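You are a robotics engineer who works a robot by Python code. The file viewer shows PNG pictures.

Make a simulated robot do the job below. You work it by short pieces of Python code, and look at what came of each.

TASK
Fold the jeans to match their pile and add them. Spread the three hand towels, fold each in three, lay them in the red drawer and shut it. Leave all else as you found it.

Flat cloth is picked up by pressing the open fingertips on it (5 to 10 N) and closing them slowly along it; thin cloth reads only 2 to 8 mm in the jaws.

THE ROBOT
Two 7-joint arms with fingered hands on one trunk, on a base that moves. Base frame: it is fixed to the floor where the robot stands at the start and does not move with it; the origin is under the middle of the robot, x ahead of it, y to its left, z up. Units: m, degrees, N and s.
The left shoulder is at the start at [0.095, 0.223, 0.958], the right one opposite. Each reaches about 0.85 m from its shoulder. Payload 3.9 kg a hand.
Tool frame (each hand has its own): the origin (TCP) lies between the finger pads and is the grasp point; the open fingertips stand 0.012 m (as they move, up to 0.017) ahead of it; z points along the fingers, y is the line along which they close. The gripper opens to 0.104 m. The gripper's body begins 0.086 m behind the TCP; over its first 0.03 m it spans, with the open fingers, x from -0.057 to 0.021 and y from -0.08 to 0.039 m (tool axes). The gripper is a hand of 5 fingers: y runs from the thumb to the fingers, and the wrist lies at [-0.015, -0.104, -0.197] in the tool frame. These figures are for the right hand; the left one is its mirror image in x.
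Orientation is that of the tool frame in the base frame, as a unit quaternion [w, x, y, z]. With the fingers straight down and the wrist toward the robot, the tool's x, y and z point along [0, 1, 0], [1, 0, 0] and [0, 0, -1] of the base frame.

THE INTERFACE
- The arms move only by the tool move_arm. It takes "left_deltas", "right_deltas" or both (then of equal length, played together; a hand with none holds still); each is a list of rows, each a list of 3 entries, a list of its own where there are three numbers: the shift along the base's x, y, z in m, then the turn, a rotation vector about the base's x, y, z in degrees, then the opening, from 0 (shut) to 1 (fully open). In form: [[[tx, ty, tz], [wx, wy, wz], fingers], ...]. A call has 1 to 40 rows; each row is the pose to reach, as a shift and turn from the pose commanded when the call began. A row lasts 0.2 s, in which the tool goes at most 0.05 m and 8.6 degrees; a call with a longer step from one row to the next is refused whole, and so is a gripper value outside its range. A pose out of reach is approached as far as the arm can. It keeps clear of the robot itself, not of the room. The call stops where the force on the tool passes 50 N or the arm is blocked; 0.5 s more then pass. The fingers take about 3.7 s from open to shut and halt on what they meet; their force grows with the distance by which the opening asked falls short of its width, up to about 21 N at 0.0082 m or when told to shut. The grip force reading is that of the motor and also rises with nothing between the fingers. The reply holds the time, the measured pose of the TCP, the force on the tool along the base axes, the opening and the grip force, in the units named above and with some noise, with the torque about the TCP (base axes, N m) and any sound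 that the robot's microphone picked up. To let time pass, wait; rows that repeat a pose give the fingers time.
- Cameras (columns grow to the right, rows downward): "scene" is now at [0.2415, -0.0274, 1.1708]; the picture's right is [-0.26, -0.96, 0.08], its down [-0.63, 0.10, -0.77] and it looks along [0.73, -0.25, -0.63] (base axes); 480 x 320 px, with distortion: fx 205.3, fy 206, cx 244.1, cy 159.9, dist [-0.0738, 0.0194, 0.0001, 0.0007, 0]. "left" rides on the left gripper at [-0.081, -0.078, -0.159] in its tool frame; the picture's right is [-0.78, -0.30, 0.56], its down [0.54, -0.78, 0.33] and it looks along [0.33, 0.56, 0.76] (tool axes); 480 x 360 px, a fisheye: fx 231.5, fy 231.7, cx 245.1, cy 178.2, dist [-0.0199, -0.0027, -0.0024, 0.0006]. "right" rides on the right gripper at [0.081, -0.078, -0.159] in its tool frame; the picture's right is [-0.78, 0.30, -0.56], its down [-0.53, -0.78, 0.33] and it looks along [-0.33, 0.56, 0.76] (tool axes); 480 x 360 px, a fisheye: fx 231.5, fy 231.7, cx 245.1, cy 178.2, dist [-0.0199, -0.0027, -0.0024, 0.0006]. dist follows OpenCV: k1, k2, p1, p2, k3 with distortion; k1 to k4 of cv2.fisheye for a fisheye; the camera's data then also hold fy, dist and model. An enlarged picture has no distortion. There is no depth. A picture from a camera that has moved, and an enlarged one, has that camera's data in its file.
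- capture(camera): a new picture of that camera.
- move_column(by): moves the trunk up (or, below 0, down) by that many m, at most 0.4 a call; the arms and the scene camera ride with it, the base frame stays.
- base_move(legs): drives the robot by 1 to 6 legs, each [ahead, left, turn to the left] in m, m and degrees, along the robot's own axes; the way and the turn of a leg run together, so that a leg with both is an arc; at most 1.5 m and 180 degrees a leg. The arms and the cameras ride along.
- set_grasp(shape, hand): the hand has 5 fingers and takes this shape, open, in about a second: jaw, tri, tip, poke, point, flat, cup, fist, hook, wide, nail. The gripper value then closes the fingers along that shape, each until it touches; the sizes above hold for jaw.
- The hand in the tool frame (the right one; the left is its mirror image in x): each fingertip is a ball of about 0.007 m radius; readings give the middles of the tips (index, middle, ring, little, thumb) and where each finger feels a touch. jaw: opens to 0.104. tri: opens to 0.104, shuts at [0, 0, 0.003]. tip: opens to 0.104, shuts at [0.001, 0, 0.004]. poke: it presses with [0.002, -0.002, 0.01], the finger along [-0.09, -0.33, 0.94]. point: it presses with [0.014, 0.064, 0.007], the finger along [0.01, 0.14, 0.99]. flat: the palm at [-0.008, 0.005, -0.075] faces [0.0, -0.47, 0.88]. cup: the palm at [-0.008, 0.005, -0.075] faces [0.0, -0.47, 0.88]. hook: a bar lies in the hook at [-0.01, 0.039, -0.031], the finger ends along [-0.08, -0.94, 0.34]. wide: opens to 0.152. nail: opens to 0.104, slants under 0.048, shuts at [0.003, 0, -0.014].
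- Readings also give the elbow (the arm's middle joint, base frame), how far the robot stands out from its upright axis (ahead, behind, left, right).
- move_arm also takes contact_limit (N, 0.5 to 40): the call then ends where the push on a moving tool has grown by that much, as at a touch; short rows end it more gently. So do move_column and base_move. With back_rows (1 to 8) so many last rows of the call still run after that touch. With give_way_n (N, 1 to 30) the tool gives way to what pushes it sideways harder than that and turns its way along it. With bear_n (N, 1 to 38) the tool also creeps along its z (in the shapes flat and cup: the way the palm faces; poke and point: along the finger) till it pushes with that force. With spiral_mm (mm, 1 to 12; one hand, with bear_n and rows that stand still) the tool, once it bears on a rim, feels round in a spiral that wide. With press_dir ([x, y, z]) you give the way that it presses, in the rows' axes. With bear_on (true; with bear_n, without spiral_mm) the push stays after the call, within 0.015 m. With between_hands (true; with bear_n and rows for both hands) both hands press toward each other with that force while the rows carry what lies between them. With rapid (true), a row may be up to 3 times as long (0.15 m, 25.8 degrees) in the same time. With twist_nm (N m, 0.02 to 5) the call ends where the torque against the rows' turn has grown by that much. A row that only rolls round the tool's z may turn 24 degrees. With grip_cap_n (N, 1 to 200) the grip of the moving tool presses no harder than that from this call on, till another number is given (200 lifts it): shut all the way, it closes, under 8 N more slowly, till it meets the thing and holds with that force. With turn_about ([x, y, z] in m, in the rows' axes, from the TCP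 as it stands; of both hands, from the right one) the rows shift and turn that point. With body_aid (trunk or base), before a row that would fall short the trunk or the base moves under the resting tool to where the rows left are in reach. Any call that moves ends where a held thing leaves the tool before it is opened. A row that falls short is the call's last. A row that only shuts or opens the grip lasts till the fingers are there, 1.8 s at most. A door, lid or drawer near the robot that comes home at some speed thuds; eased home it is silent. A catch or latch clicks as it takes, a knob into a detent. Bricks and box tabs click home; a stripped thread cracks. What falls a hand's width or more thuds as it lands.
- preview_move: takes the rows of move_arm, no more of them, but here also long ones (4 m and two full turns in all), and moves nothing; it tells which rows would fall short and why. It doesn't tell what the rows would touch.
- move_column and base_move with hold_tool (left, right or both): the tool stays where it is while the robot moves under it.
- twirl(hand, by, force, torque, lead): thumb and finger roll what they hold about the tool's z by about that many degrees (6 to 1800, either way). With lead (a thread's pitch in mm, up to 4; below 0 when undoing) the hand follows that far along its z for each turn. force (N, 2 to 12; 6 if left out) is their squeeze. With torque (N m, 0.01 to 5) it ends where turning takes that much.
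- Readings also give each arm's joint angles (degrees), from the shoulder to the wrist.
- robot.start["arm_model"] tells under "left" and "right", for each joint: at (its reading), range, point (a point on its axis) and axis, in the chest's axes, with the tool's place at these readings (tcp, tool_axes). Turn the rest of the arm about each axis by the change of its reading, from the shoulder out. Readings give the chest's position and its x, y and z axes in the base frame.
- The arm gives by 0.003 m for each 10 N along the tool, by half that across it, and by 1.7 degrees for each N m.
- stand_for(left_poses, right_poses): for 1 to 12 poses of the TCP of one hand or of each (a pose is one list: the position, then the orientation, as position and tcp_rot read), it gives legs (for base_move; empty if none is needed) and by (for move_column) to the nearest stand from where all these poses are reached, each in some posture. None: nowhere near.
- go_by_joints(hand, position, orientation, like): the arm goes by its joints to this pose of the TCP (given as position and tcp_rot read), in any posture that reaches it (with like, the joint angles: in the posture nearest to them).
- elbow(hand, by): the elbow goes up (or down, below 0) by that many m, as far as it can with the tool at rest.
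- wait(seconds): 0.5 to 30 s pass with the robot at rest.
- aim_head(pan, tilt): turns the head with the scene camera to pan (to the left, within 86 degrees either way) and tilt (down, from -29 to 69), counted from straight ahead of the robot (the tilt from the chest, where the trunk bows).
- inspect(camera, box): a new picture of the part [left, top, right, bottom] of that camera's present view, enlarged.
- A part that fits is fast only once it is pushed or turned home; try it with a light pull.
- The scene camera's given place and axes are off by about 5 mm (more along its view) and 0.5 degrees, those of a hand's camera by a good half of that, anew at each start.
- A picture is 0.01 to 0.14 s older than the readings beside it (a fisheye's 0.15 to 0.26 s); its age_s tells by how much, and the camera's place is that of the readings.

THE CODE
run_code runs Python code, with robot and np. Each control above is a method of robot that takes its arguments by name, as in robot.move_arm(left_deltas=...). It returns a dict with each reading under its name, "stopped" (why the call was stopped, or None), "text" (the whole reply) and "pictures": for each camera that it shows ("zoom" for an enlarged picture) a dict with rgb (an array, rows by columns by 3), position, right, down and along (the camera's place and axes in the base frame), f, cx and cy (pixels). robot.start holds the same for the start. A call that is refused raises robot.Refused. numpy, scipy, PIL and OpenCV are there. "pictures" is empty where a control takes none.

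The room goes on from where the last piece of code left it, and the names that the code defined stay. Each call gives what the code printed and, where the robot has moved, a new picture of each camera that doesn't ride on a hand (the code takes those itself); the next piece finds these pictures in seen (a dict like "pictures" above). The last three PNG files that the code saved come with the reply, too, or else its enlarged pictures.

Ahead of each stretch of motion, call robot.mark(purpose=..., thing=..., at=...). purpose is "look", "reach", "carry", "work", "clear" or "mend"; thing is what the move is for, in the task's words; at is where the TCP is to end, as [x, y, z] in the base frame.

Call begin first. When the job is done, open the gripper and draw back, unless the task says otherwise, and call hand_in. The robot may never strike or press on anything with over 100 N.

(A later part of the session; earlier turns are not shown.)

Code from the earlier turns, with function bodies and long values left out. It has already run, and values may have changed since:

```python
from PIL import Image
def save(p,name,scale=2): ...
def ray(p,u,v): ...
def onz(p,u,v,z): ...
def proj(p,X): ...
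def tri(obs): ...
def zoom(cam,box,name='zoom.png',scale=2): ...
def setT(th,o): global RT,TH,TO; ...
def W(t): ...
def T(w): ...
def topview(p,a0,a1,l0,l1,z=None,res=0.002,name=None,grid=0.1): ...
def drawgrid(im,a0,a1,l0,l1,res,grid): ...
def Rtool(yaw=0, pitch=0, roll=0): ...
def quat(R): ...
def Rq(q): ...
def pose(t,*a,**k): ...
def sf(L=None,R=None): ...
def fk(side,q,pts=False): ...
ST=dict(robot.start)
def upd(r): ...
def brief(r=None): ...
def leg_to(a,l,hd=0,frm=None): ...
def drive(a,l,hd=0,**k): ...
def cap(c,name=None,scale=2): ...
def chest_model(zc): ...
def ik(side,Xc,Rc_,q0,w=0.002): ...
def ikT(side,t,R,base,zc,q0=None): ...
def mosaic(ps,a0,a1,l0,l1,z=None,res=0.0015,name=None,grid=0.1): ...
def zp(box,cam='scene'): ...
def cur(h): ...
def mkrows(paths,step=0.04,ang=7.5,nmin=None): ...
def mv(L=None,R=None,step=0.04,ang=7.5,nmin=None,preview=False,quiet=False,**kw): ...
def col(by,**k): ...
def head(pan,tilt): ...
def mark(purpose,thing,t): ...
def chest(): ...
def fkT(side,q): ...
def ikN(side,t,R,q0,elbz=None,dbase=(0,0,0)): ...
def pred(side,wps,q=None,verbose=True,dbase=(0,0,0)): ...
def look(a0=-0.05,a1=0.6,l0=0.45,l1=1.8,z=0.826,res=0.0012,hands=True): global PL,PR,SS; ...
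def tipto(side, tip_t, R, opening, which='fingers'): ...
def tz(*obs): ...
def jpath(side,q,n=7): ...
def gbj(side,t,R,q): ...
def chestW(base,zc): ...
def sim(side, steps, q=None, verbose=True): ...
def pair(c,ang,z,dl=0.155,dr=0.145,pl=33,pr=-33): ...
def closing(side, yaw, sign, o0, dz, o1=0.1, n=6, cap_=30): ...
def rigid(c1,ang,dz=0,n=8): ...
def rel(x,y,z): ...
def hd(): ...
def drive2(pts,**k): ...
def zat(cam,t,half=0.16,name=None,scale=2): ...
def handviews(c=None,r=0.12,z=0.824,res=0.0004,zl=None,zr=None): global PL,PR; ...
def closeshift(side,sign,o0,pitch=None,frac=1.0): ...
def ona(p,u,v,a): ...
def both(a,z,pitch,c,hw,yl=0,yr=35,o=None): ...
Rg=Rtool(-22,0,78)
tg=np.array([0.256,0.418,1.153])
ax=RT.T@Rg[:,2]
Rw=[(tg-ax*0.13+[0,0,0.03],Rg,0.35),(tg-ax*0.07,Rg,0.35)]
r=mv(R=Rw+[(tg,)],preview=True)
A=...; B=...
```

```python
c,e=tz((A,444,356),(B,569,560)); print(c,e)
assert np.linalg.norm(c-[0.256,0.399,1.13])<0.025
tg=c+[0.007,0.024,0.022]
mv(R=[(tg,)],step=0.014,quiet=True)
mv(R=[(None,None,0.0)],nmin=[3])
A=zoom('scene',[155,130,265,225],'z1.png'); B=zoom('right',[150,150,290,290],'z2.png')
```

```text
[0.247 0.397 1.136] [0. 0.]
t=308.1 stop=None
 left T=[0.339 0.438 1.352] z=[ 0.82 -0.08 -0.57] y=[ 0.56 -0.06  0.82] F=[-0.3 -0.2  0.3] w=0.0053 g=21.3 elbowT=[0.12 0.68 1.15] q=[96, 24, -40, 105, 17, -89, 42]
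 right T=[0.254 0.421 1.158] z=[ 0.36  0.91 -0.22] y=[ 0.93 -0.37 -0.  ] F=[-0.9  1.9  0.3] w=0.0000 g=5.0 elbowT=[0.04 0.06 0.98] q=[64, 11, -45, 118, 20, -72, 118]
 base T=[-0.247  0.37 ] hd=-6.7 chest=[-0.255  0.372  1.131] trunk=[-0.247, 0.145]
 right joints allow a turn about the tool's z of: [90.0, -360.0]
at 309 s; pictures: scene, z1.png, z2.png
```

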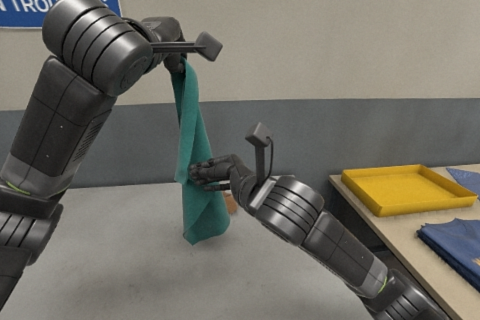

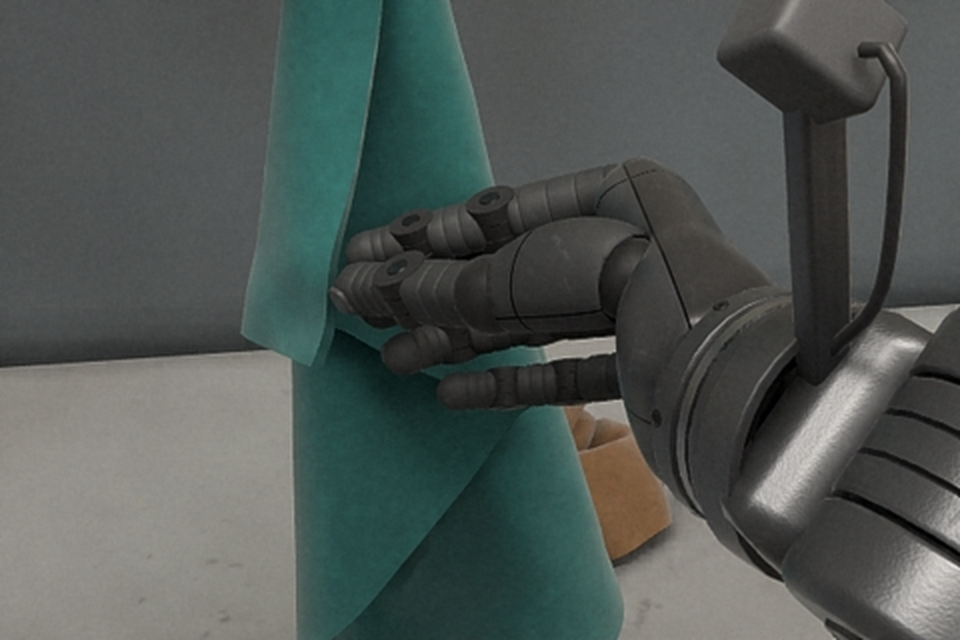

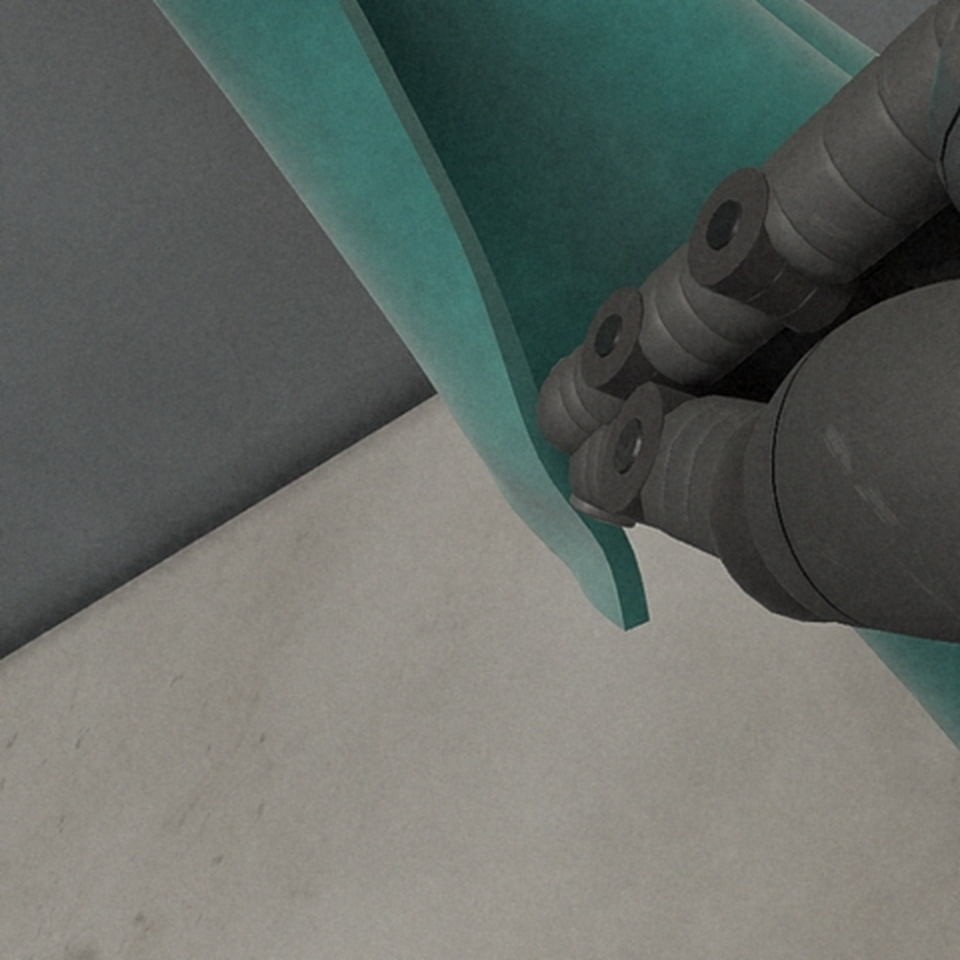

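```python
Rg=Rtool(-5,0,80)
mv(R=[([0.243,0.37,1.16],Rg,0.5)],nmin=[9])
A=zoom('scene',[155,130,265,225],'z1.png'); B=zoom('right',[150,150,290,290],'z2.png')
```

```text
t=314.3 stop=None
 left T=[0.339 0.437 1.352] z=[ 0.82 -0.08 -0.57] y=[ 0.56 -0.06  0.82] F=[-0.3 -0.4  0.4] w=0.0053 g=21.0 elbowT=[0.12 0.68 1.15] q=[96, 24, -40, 105, 17, -89, 42]
 right T=[0.243 0.37  1.16 ] z=[ 0.09  0.98 -0.17] y=[ 1.   -0.09 -0.  ] F=[-1.2  3.3  0.8] w=0.0500 g=0.1 elbowT=[ 0.   -0.01  0.98] q=[62, 25, -39, 116, 52, -52, 99]
 base T=[-0.247  0.37 ] hd=-6.7 chest=[-0.255  0.372  1.132] trunk=[-0.247, 0.145]
 right joints allow a turn about the tool's z of: [150.0, -40.0]
at 316 s; pictures: scene, z1.png, z2.png
```

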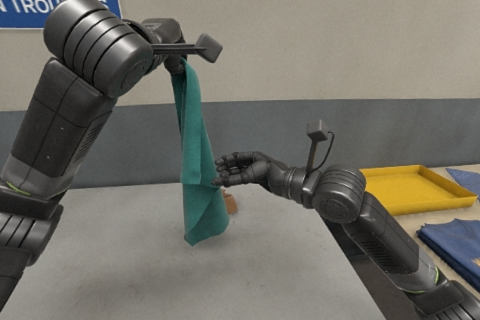

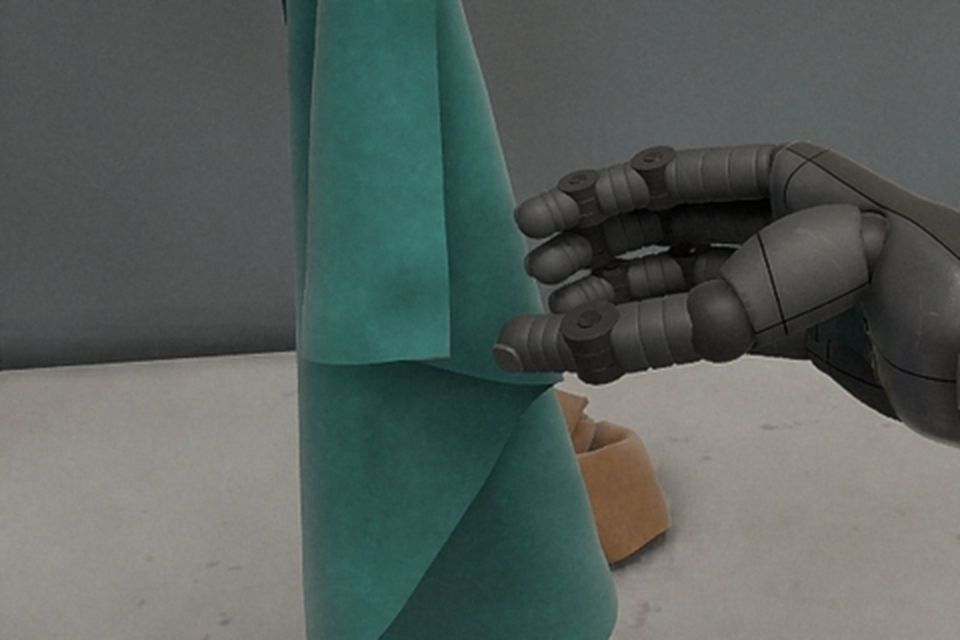

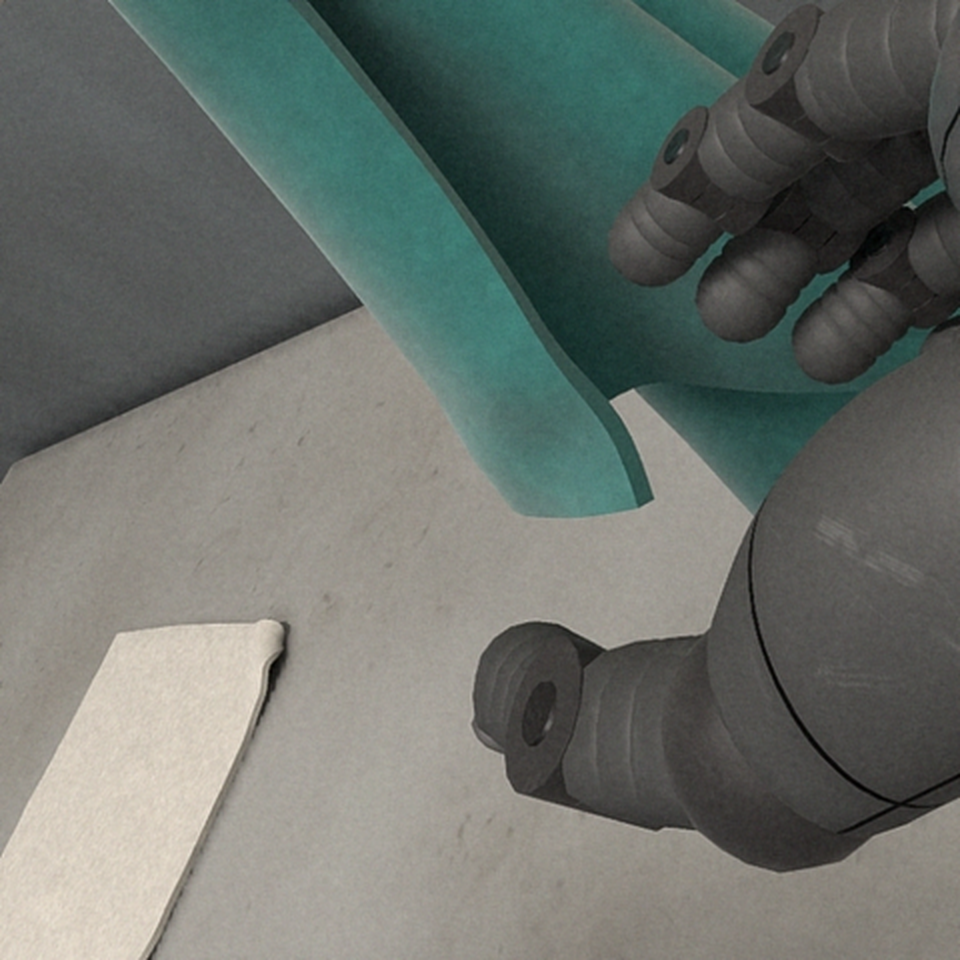

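```python
print(tz((A,450,357),(B,640,505)),tz((A,304,358),(B,520,515)),tz((A,448,270),(B,585,400)))
p=cur('right')[0]
mv(R=[([0.243,0.419,1.158],)],step=0.01)
print([np.round(cur('right')[0]+RT.T@(cur('right')[1]@np.array(t)),3) for t in ST['right_fingertips']])
A=zoom('scene',[155,130,265,225],'z1.png'); B=zoom('right',[150,150,290,290],'z2.png')
```

```text
(array([0.249, 0.396, 1.136]), array([0.0007, 0.0007])) (array([0.26 , 0.442, 1.129]), array([0.0018, 0.0018])) (array([0.258, 0.394, 1.158]), array([0.003, 0.003]))
t=318.0 stop=None
 left T=[0.339 0.438 1.352] z=[ 0.82 -0.08 -0.57] y=[ 0.56 -0.06  0.82] F=[-0.2 -0.3  0.2] w=0.0053 g=21.0 elbowT=[0.12 0.68 1.15] q=[96, 24, -40, 105, 17, -89, 42]
 right T=[0.243 0.42  1.158] z=[ 0.09  0.98 -0.17] y=[ 1.   -0.09 -0.01] F=[-1.1  3.1  0.9] w=0.0500 g=0.0 elbowT=[0.02 0.03 0.98] q=[63, 17, -42, 114, 44, -54, 104]
 base T=[-0.247  0.37 ] hd=-6.7 chest=[-0.255  0.372  1.132] trunk=[-0.247, 0.145]
 right joints allow a turn about the tool's z of: [110.0, -360.0]
[array([0.276, 0.422, 1.164]), array([0.275, 0.419, 1.147]), array([0.277, 0.412, 1.131]), array([0.276, 0.398, 1.118]), array([0.209, 0.426, 1.158])]
at 319 s; pictures: scene, z1.png, z2.png
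```

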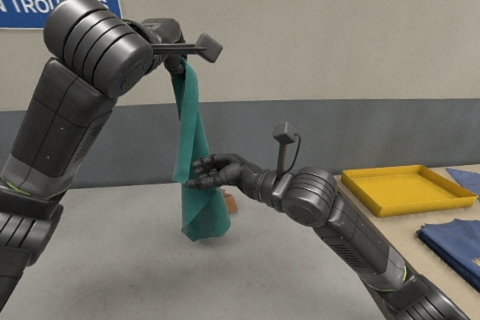

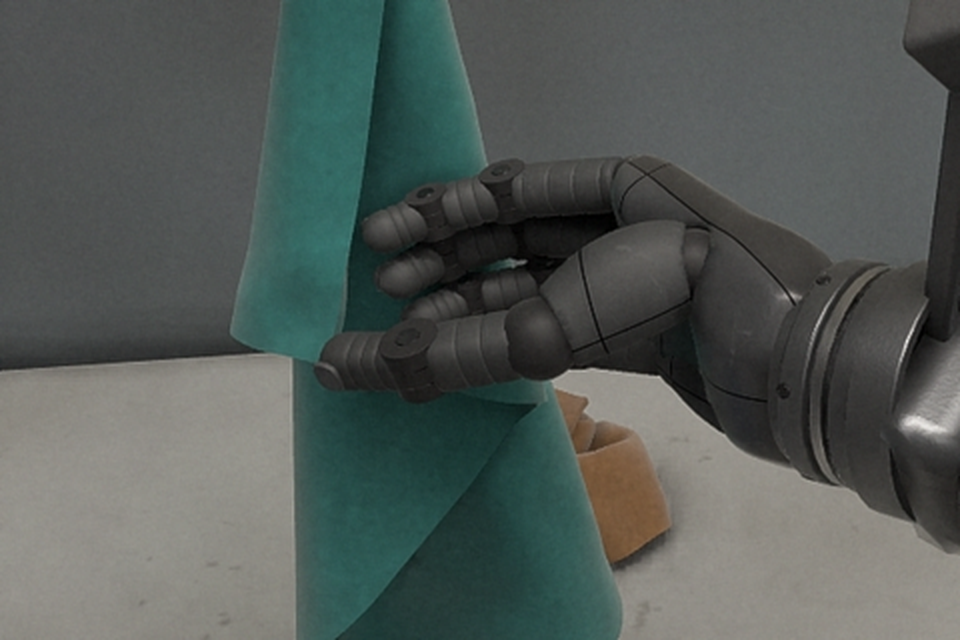

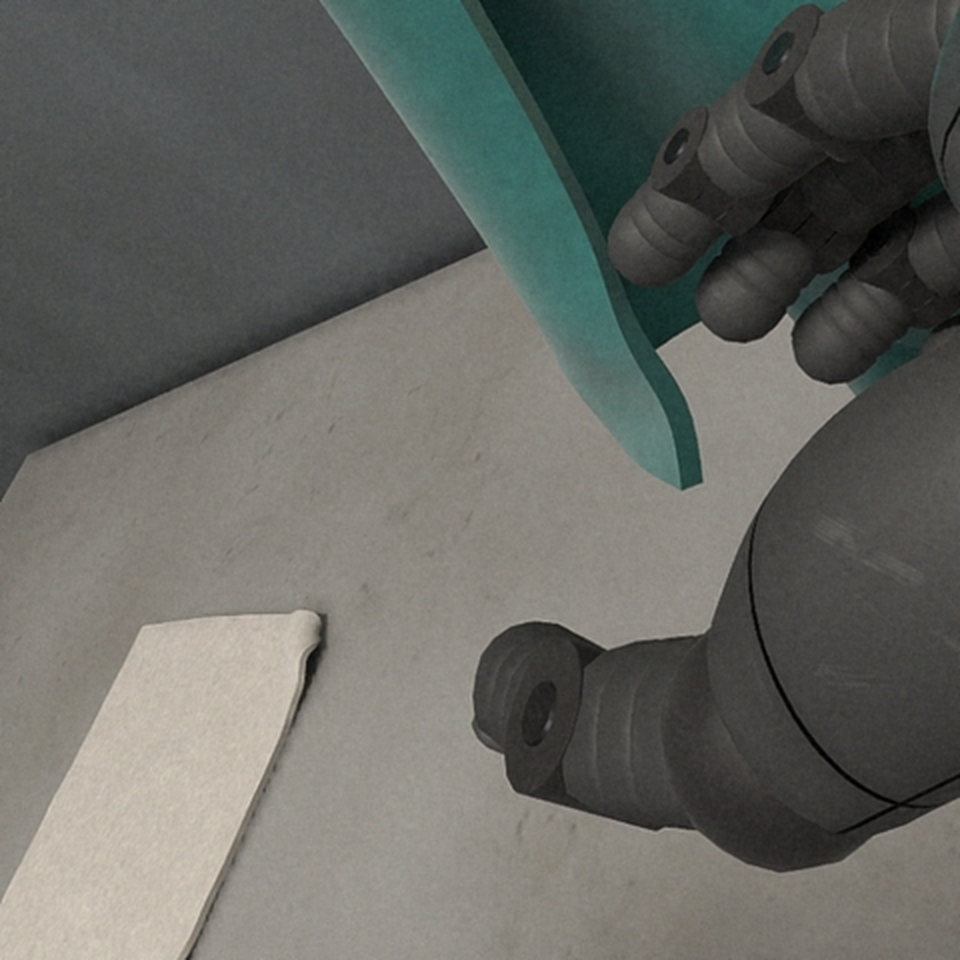

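```python
print(tz((A,335,368),(B,690,485)),tz((A,345,270),(B,625,320)),tz((A,362,170),(B,560,170)))
def tipsT(h): return [cur(h)[0]+RT.T@(cur(h)[1]@np.array(t)) for t in ST[h+'_fingertips']]
for t in tipsT('right'): print(np.round(t,3),proj(A,W(t))[0]*2,proj(B,W(t))[0]*2)
```

```text
(array([0.248, 0.432, 1.135]), array([0.0014, 0.0014])) (array([0.262, 0.427, 1.161]), array([0.0003, 0.0003])) (array([0.27 , 0.419, 1.189]), array([0.0024, 0.0024]))
[0.276 0.422 1.164] [364.6965 240.8739] [661.3069 231.7443]
[0.275 0.419 1.147] [378.5377 285.8996] [742.3232 289.2767]
[0.277 0.412 1.131] [405.2045 325.0034] [840.5845 327.144 ]
[0.276 0.398 1.118] [452.2311 355.1714] [961.8187 349.9152]
[0.209 0.426 1.158] [325.9161 373.0154] [547.0815 676.6429]
at 319 s; pictures: none, as the robot has not moved
```

```python
mv(R=[([0.237,0.418,1.142],)],step=0.006)
A=zoom('scene',[155,130,265,225],'z1.png'); B=zoom('right',[150,150,290,290],'z2.png')
```

```text
t=319.5 stop=None
 left T=[0.339 0.437 1.352] z=[ 0.82 -0.08 -0.57] y=[ 0.56 -0.06  0.82] F=[-0.5 -0.2  0.2] w=0.0053 g=20.9 elbowT=[0.12 0.68 1.15] q=[96, 24, -40, 105, 17, -89, 42]
 right T=[0.237 0.418 1.142] z=[ 0.09  0.98 -0.17] y=[ 1.   -0.09 -0.  ] F=[-1.2  3.1  0.9] w=0.0500 g=0.0 elbowT=[0.01 0.02 0.96] q=[60, 18, -42, 116, 42, -53, 103]
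 base T=[-0.247  0.37 ] hd=-6.7 chest=[-0.255  0.372  1.132] trunk=[-0.247, 0.145]
 right joints allow a turn about the tool's z of: [110.0, -360.0]
at 320 s; pictures: scene, z1.png, z2.png
```

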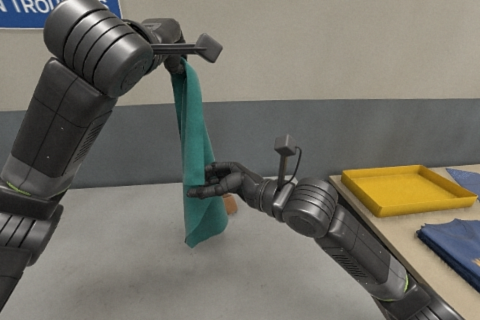

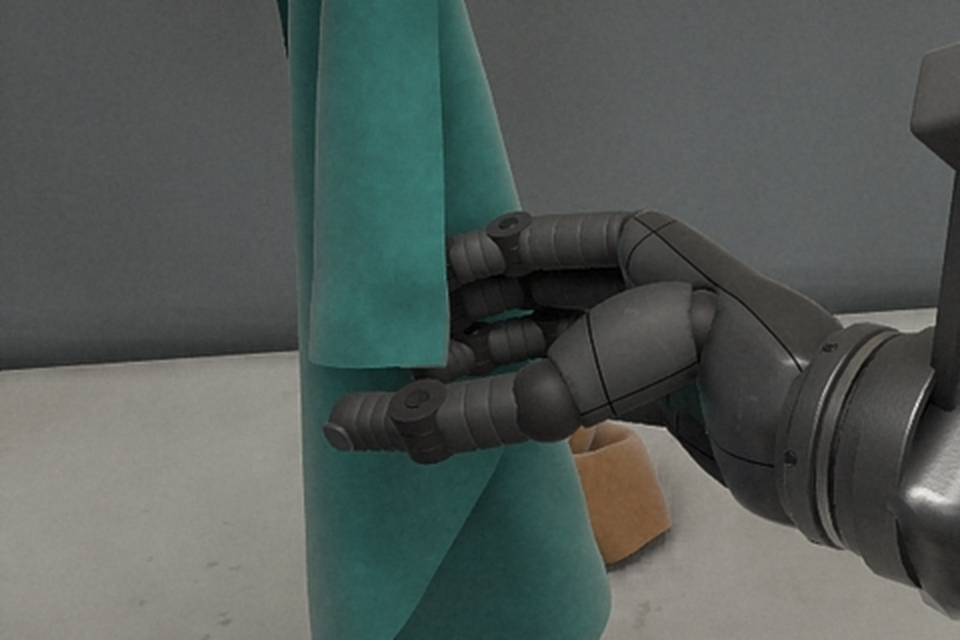

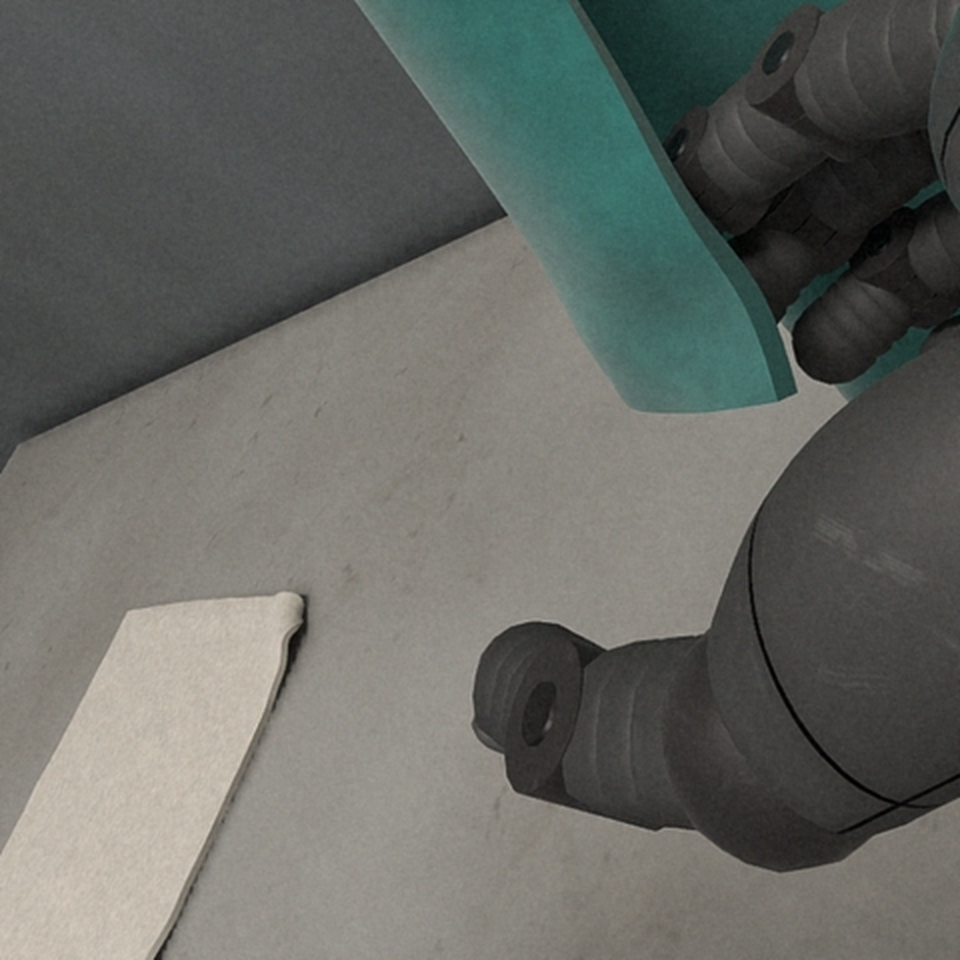

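```python
mv(R=[([0.254,0.418,1.152],None,0.03),(None,None,0.0)],nmin=[10,1])
A=zoom('scene',[155,130,265,225],'z1.png'); B=zoom('right',[150,150,290,290],'z2.png')
```

```text
t=323.1 stop=None
 left T=[0.339 0.437 1.352] z=[ 0.82 -0.08 -0.57] y=[ 0.56 -0.06  0.82] F=[-0.3 -0.3  0.2] w=0.0053 g=20.8 elbowT=[0.12 0.68 1.15] q=[96, 24, -40, 105, 17, -89, 42]
 right T=[0.254 0.418 1.152] z=[ 0.09  0.98 -0.17] y=[ 1.   -0.09 -0.01] F=[-1.2  3.1  0.7] w=0.0000 g=20.9 elbowT=[0.02 0.03 0.98] q=[62, 17, -42, 112, 45, -52, 101]
 base T=[-0.247  0.37 ] hd=-6.7 chest=[-0.255  0.372  1.132] trunk=[-0.247, 0.145]
 right joints allow a turn about the tool's z of: [110.0, -360.0]
at 324 s; pictures: scene, z1.png, z2.png
```

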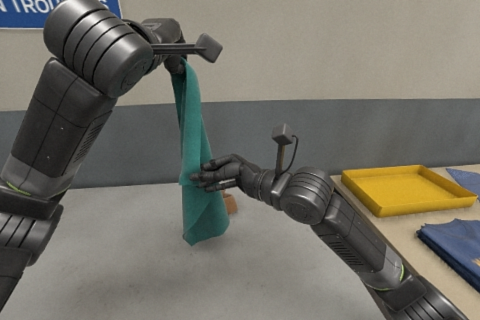

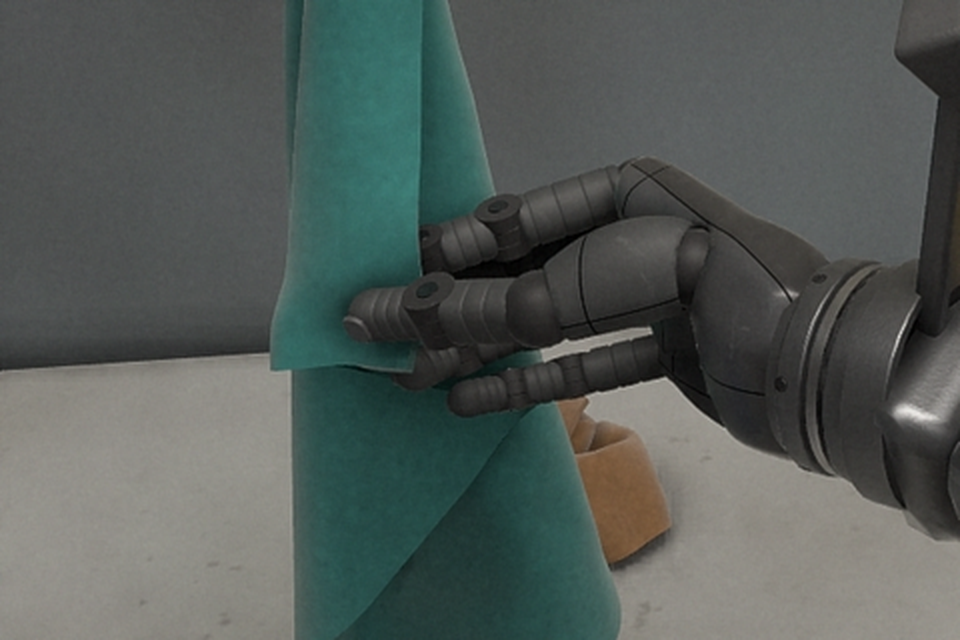

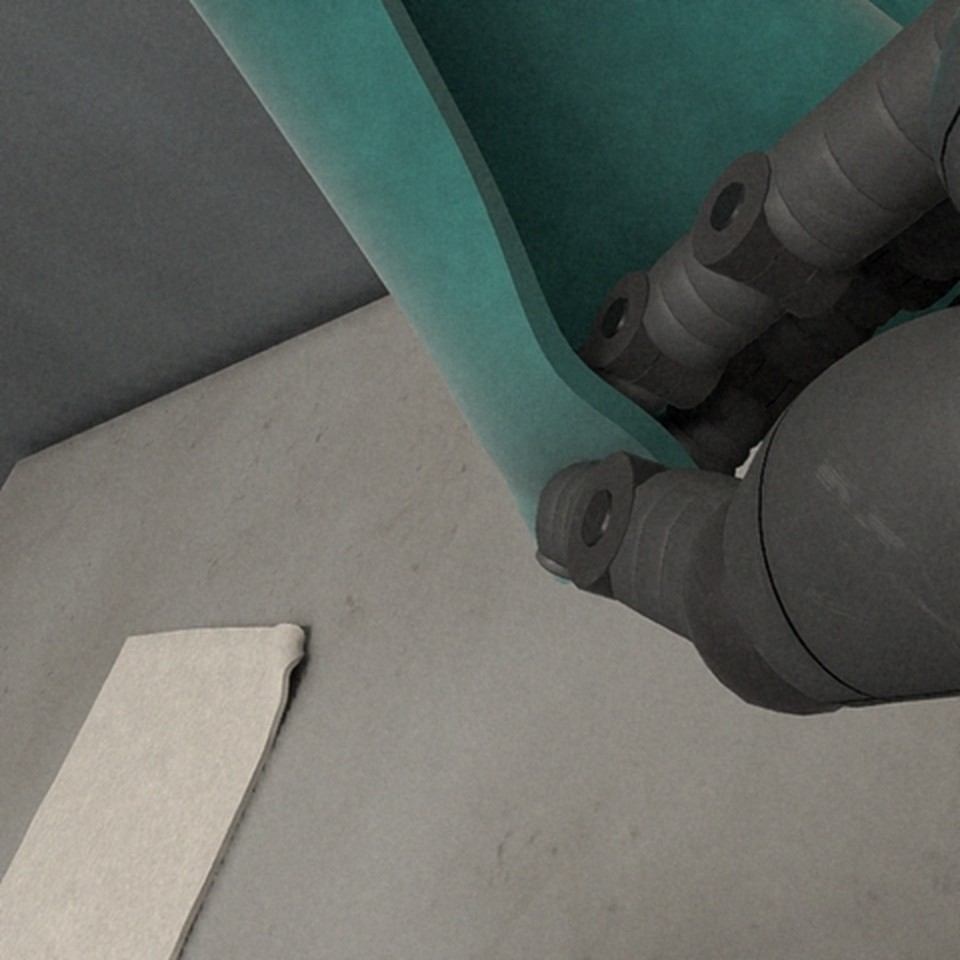

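```python
c=cur('left')[0]
mark('mend','teal hand towel',c+[-0.028,-0.236,0])
Rw=[(c+[-0.075,-0.11,-0.172],Rtool(0,8,58)),(c+[-0.055,-0.195,-0.1],Rtool(3,22,32)),(c+[-0.028,-0.236,0],Rtool(5,45,5))]
pred('right',Rw); r=mv(R=Rw,step=0.025,ang=6,preview=True)
if 'every row' in r['text']:
    mv(R=Rw,step=0.025,ang=6); cap('scene','scene.png')
    PL=cap('left'); PR=cap('right'); Image.fromarray(np.hstack([PL['rgb'],PR['rgb']])).resize((1440,540),Image.LANCZOS).save('hands.png')
```

```text
right [0.264 0.327 1.18 ] q [ 76  29 -40 106  68 -64  75] err 0.0 0.0 elbow [ 0.02  -0.033  1.053]
right [0.284 0.242 1.252] q [ 93  34 -43  98  69 -75  54] err 0.0 0.0 elbow [ 0.016 -0.054  1.14 ]
right [0.311 0.201 1.352] q [107  32 -50  97  47 -75  45] err 0.0 0.0 elbow [ 0.012 -0.045  1.203]
15 rows: every row is in reach
right fingertips at the last pose, as now bent (base frame): [[0.837, -0.459, 1.351], [0.837, -0.476, 1.351], [0.829, -0.492, 1.349], [0.82, -0.507, 1.359], [0.826, -0.464, 1.342]]
t=327.6 stop=None
 left T=[0.339 0.437 1.352] z=[ 0.82 -0.08 -0.57] y=[ 0.56 -0.06  0.82] F=[-0.2 -0.3  0.4] w=0.0053 g=20.9 elbowT=[0.12 0.68 1.15] q=[96, 24, -40, 105, 17, -89, 42]
 right T=[0.311 0.201 1.352] z=[ 0.7   0.14 -0.7 ] y=[0.7  0.07 0.71] F=[ 0.4 -1.  -0.9] w=0.0000 g=21.2 elbowT=[ 0.01 -0.05  1.21] q=[108, 33, -52, 96, 48, -74, 45]
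 base T=[-0.247  0.37 ] hd=-6.7 chest=[-0.255  0.371  1.131] trunk=[-0.247, 0.145]
 right joints allow a turn about the tool's z of: [140.0, -120.0]
at 329 s; pictures: scene, scene.png, hands.png
```

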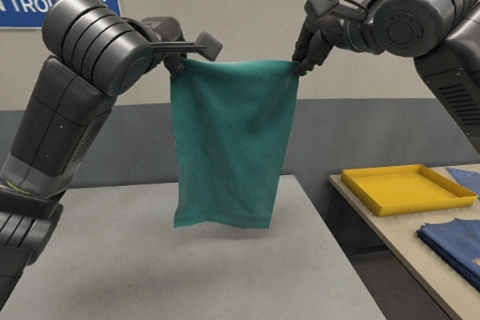

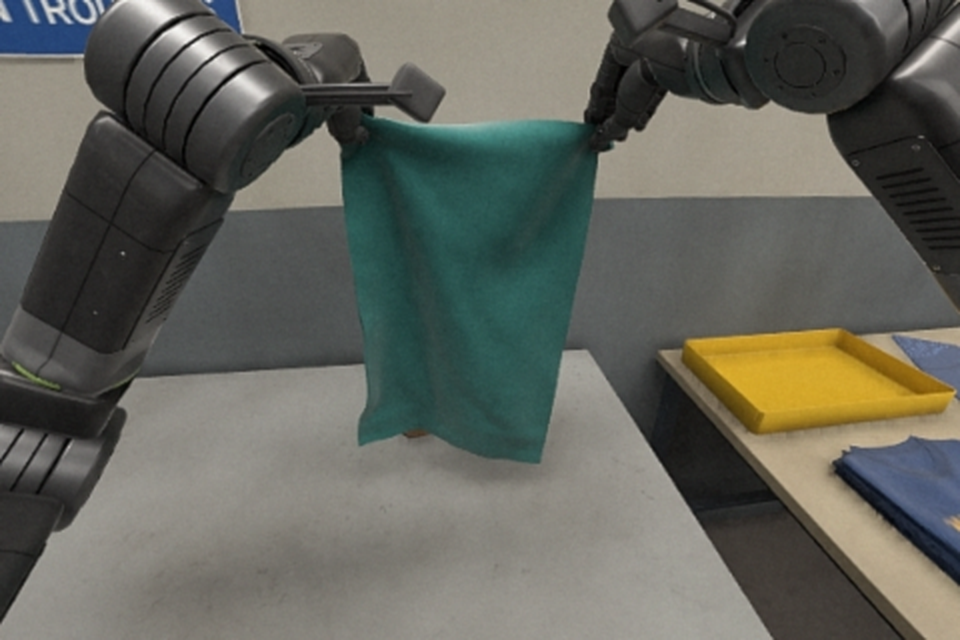

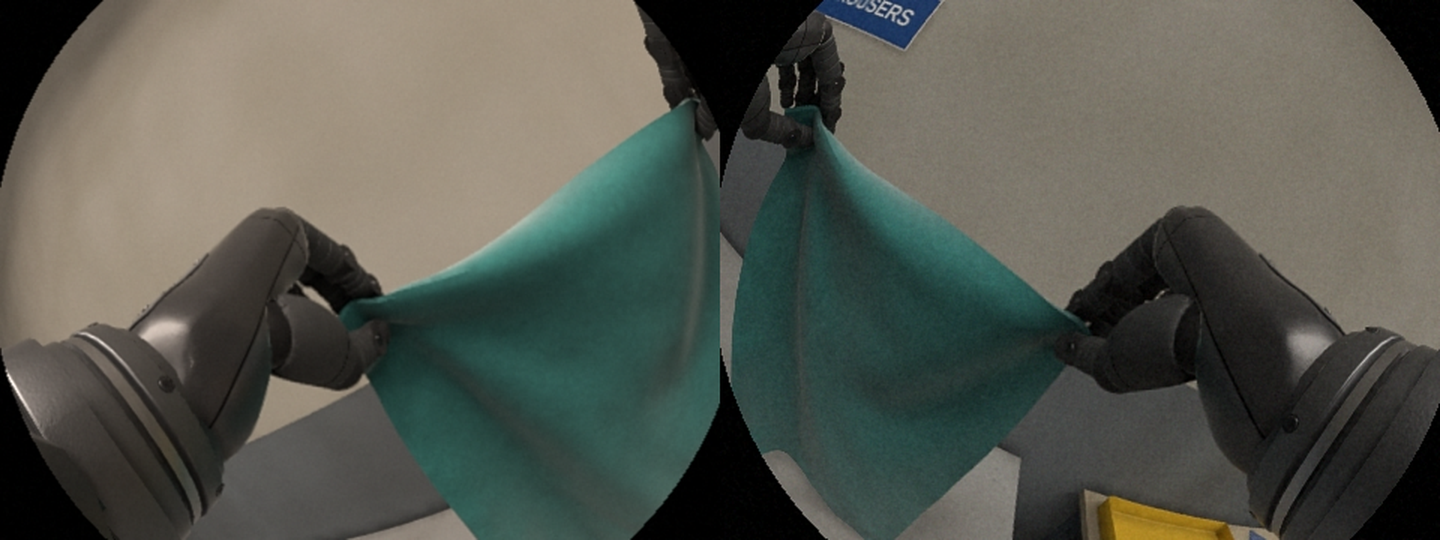

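```python
mark('carry','teal hand towel',[0.1,0.97,0.845])
r=drive(-0.235,0.84,0)
c=0.84; hw=0.126
wp=[both(0.585,1.29,58,c,hw,-3,10),both(0.575,1.262,56,c,hw,-3,10),both(0.49,1.22,52,c,hw,-3,10),both(0.31,1.03,40,c,hw,-3,10),both(0.16,0.875,25,c,hw,-3,10)]
Lw=[w[0] for w in wp]; Rw=[w[1] for w in wp]
pred('left',Lw); pred('right',Rw); r=mv(L=Lw,R=Rw,preview=True)
```

```text
t=332.7 stop=None
 left T=[0.334 0.989 1.352] z=[ 0.82  0.03 -0.57] y=[0.57 0.01 0.82] F=[-0.3 -0.8  0.1] w=0.0053 g=20.8 elbowT=[0.09 1.2  1.15] q=[96, 24, -40, 105, 17, -89, 42]
 right T=[0.338 0.751 1.352] z=[ 0.67  0.24 -0.7 ] y=[0.69 0.16 0.71] F=[ 0.6 -1.3 -1.1] w=0.0000 g=20.9 elbowT=[0.07 0.46 1.21] q=[108, 33, -52, 96, 48, -74, 45]
 base T=[-0.244  0.846] hd=1.1 chest=[-0.246  0.845  1.131] trunk=[-0.246, 0.145]
left [0.585 0.966 1.29 ] q [ 99   5 -47  39  11 -32  38] err 0.0 0.0 elbow [0.113 1.092 1.167]
left [0.575 0.966 1.262] q [ 94   8 -47  48  10 -37  39] err 0.0 0.0 elbow [0.114 1.108 1.142]
left [0.49  0.966 1.22 ] q [ 84  19 -46  81  10 -57  44] err 0.0 0.0 elbow [0.098 1.168 1.083]
left [0.31  0.966 1.03 ] q [ 57  34 -50 125   3 -81  56] err 0.0 0.0 elbow [0.016 1.242 0.968]
left [0.16  0.966 0.875] q [ 31  38 -57 142 -11 -90  61] err 0.0023 0.2 elbow [-0.086  1.259  0.892]
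right [0.585 0.714 1.29 ] q [101  15 -59  43  32 -26  33] err 0.0 0.0 elbow [0.114 0.559 1.176]
right [0.575 0.714 1.262] q [ 98  19 -59  51  29 -30  37] err 0.0 0.0 elbow [0.113 0.541 1.156]
right [0.49  0.714 1.22 ] q [ 89  31 -57  83  23 -48  47] err 0.0 0.0 elbow [0.088 0.474 1.112]
right [0.31  0.714 1.03 ] q [ 66  49 -59 127  12 -69  65] err 0.0 0.0 elbow [0.006 0.392 1.026]
right [0.16  0.714 0.875] q [ 31  49 -55 142  -3 -78  63] err 0.0147 0.6 elbow [-0.087  0.391  0.928]
24 rows: right hand would fall short: row 24 (row 24: joint 4 at its end (1 is at the shoulder); short by 0.025 m and 2.0 degrees; the last pose is in reach with the trunk moved by 0.05 m; with body_aid the robot looks for a place from which the rows are in reach)
left fingertips at the last pose, as now bent (base frame): [[0.862, 0.309, 0.876], [0.865, 0.325, 0.875], [0.862, 0.343, 0.876], [0.863, 0.359, 0.888], [0.849, 0.318, 0.874]]
right fingertips at the last pose, as now bent (base frame): [[0.802, 0.078, 0.873], [0.798, 0.06, 0.872], [0.793, 0.044, 0.874], [0.79, 0.029, 0.887], [0.788, 0.074, 0.867]]
at 335 s; pictures: scene
```

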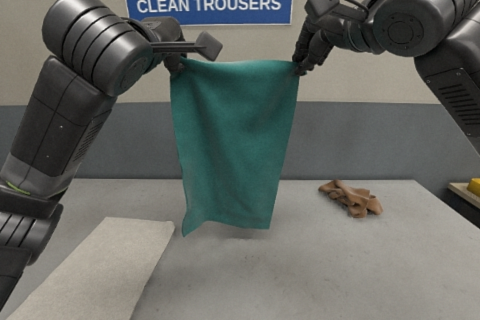

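```python
wp=[both(0.585,1.29,58,c,hw,-3,10),both(0.578,1.26,56,c,hw,-3,10),both(0.5,1.21,52,c,hw,-3,10),both(0.315,0.985,35,c,hw,-3,10)]
Lw=[w[0] for w in wp]; Rw=[w[1] for w in wp]
mv(L=Lw[:1],R=Rw[:1],step=0.028,quiet=True); cap('scene','s0.png')
r=mv(L=Lw[1:],R=Rw[1:],step=0.028,quiet=True); assert not r['stopped']
r=drive(-0.325,0.845,0.5)
wp=[both(0.14,0.885,22,c,hw,-3,10),both(0.095,0.85,18,c,hw,-3,10)]
Lw=[w[0] for w in wp]; Rw=[w[1] for w in wp]
pred('left',Lw); pred('right',Rw); r=mv(L=Lw,R=Rw,preview=True)
head(0,48)
look(-0.05,0.7,0.55,1.2,res=0.001,z=0.824)
```

```text
t=346.2 stop=None
 left T=[0.229 0.959 0.986] z=[ 0.58 -0.04 -0.81] y=[ 0.81 -0.06  0.58] F=[-0.  -4.9  0.5] w=0.0053 g=21.1 elbowT=[-0.07  1.24  0.95] q=[53, 33, -50, 122, 3, -78, 56]
 right T=[0.226 0.708 0.987] z=[ 0.57  0.1  -0.81] y=[0.8  0.14 0.58] F=[ 1.4  3.3 -0.8] w=0.0000 g=20.5 elbowT=[-0.09  0.39  1.01] q=[61, 47, -59, 124, 11, -67, 64]
 base T=[-0.325  0.848] hd=0.3 chest=[-0.332  0.845  1.131] trunk=[-0.246, 0.146]
left [0.14  0.966 0.885] q [ 42  37 -54 132   3 -87  61] err 0.0 0.0 elbow [-0.124  1.257  0.92 ]
left [0.095 0.966 0.85 ] q [ 36  39 -57 136   0 -89  63] err 0.0 0.0 elbow [-0.149  1.263  0.908]
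right [0.14  0.714 0.885] q [ 52  50 -66 133  11 -75  68] err 0.0 0.0 elbow [-0.119  0.385  0.984]
right [0.095 0.714 0.85 ] q [ 47  51 -69 137   7 -78  71] err 0.0 0.0 elbow [-0.137  0.38   0.972]
6 rows: every row is in reach
left fingertips at the last pose, as now bent (base frame): [[0.799, 0.322, 0.849], [0.802, 0.338, 0.848], [0.8, 0.355, 0.85], [0.802, 0.371, 0.862], [0.787, 0.331, 0.848]]
right fingertips at the last pose, as now bent (base frame): [[0.74, 0.091, 0.846], [0.735, 0.073, 0.847], [0.731, 0.056, 0.848], [0.729, 0.041, 0.861], [0.726, 0.086, 0.843]]
at 348 s; pictures: scene, scene.png, top.png, hands.png
```

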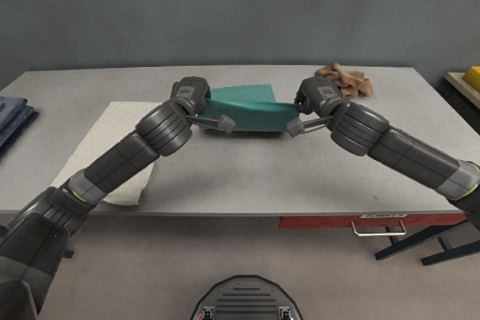

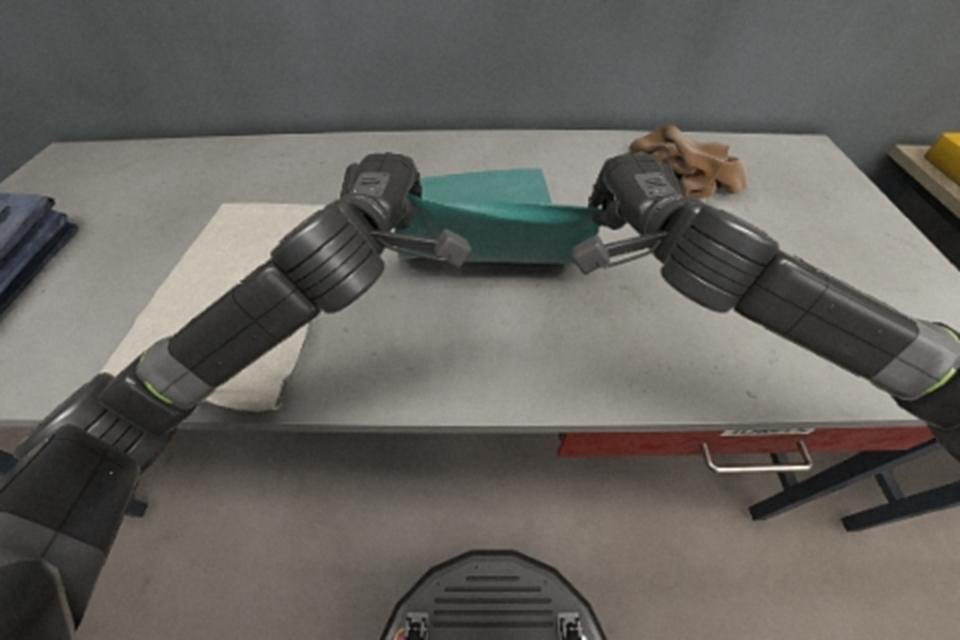

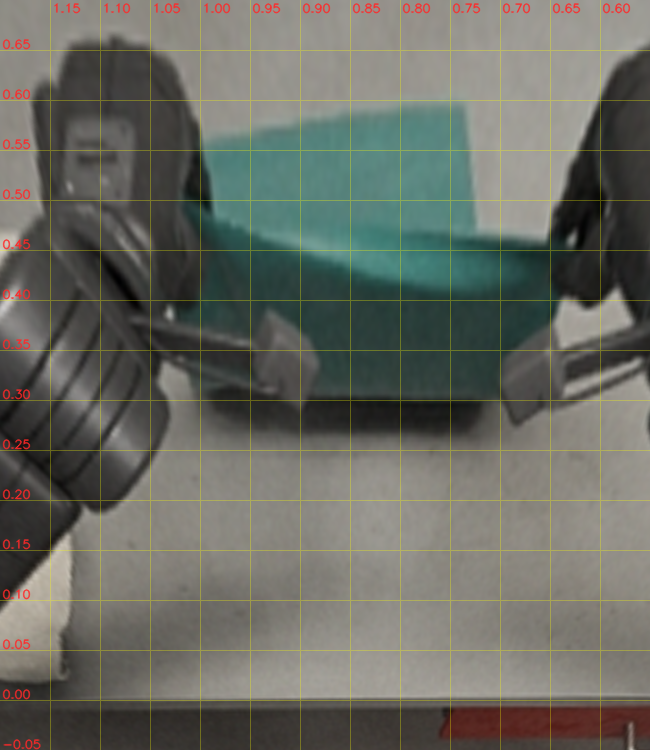

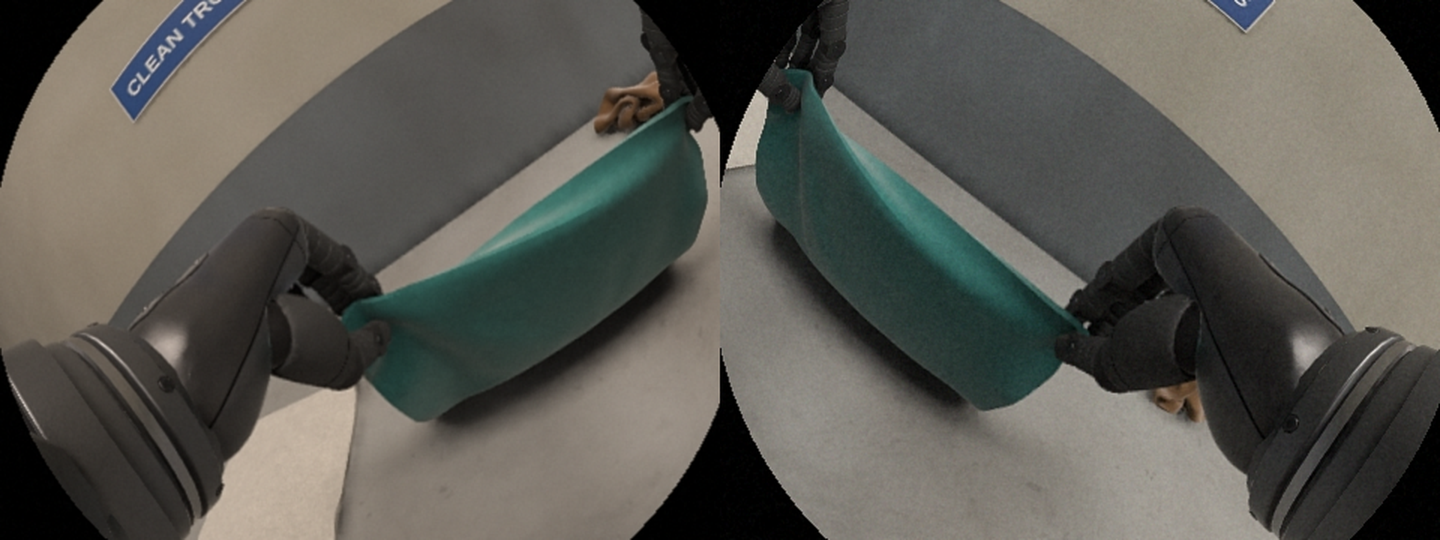

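```python
c=0.858; hw=0.122
wp=[both(0.14,0.885,22,c,hw,-3,10),both(0.085,0.848,18,c,hw,-3,10)]
Lw=[w[0] for w in wp]; Rw=[w[1] for w in wp]
mv(L=Lw,R=Rw,step=0.022)
look(-0.05,0.7,0.55,1.2,res=0.001,z=0.824)
```

```text
t=351.5 stop=None
 left T=[0.085 0.981 0.848] z=[ 0.31 -0.02 -0.95] y=[ 0.95 -0.05  0.31] F=[-0.  -1.2  0.3] w=0.0051 g=21.5 elbowT=[-0.17  1.28  0.91] q=[33, 42, -55, 138, 0, -87, 63]
 right T=[0.085 0.736 0.848] z=[ 0.3   0.05 -0.95] y=[0.94 0.16 0.3 ] F=[ 0.5  0.3 -0.6] w=0.0000 g=20.9 elbowT=[-0.12  0.4   0.96] q=[46, 46, -69, 138, 4, -83, 70]
 base T=[-0.325  0.848] hd=0.3 chest=[-0.332  0.845  1.131] trunk=[-0.246, 0.146]
 left joints allow a turn about the tool's z of: [300.0, -60.0] | right joints allow a turn about the tool's z of: [70.0, -300.0]
at 351 s; pictures: scene, scene.png, top.png, hands.png
```

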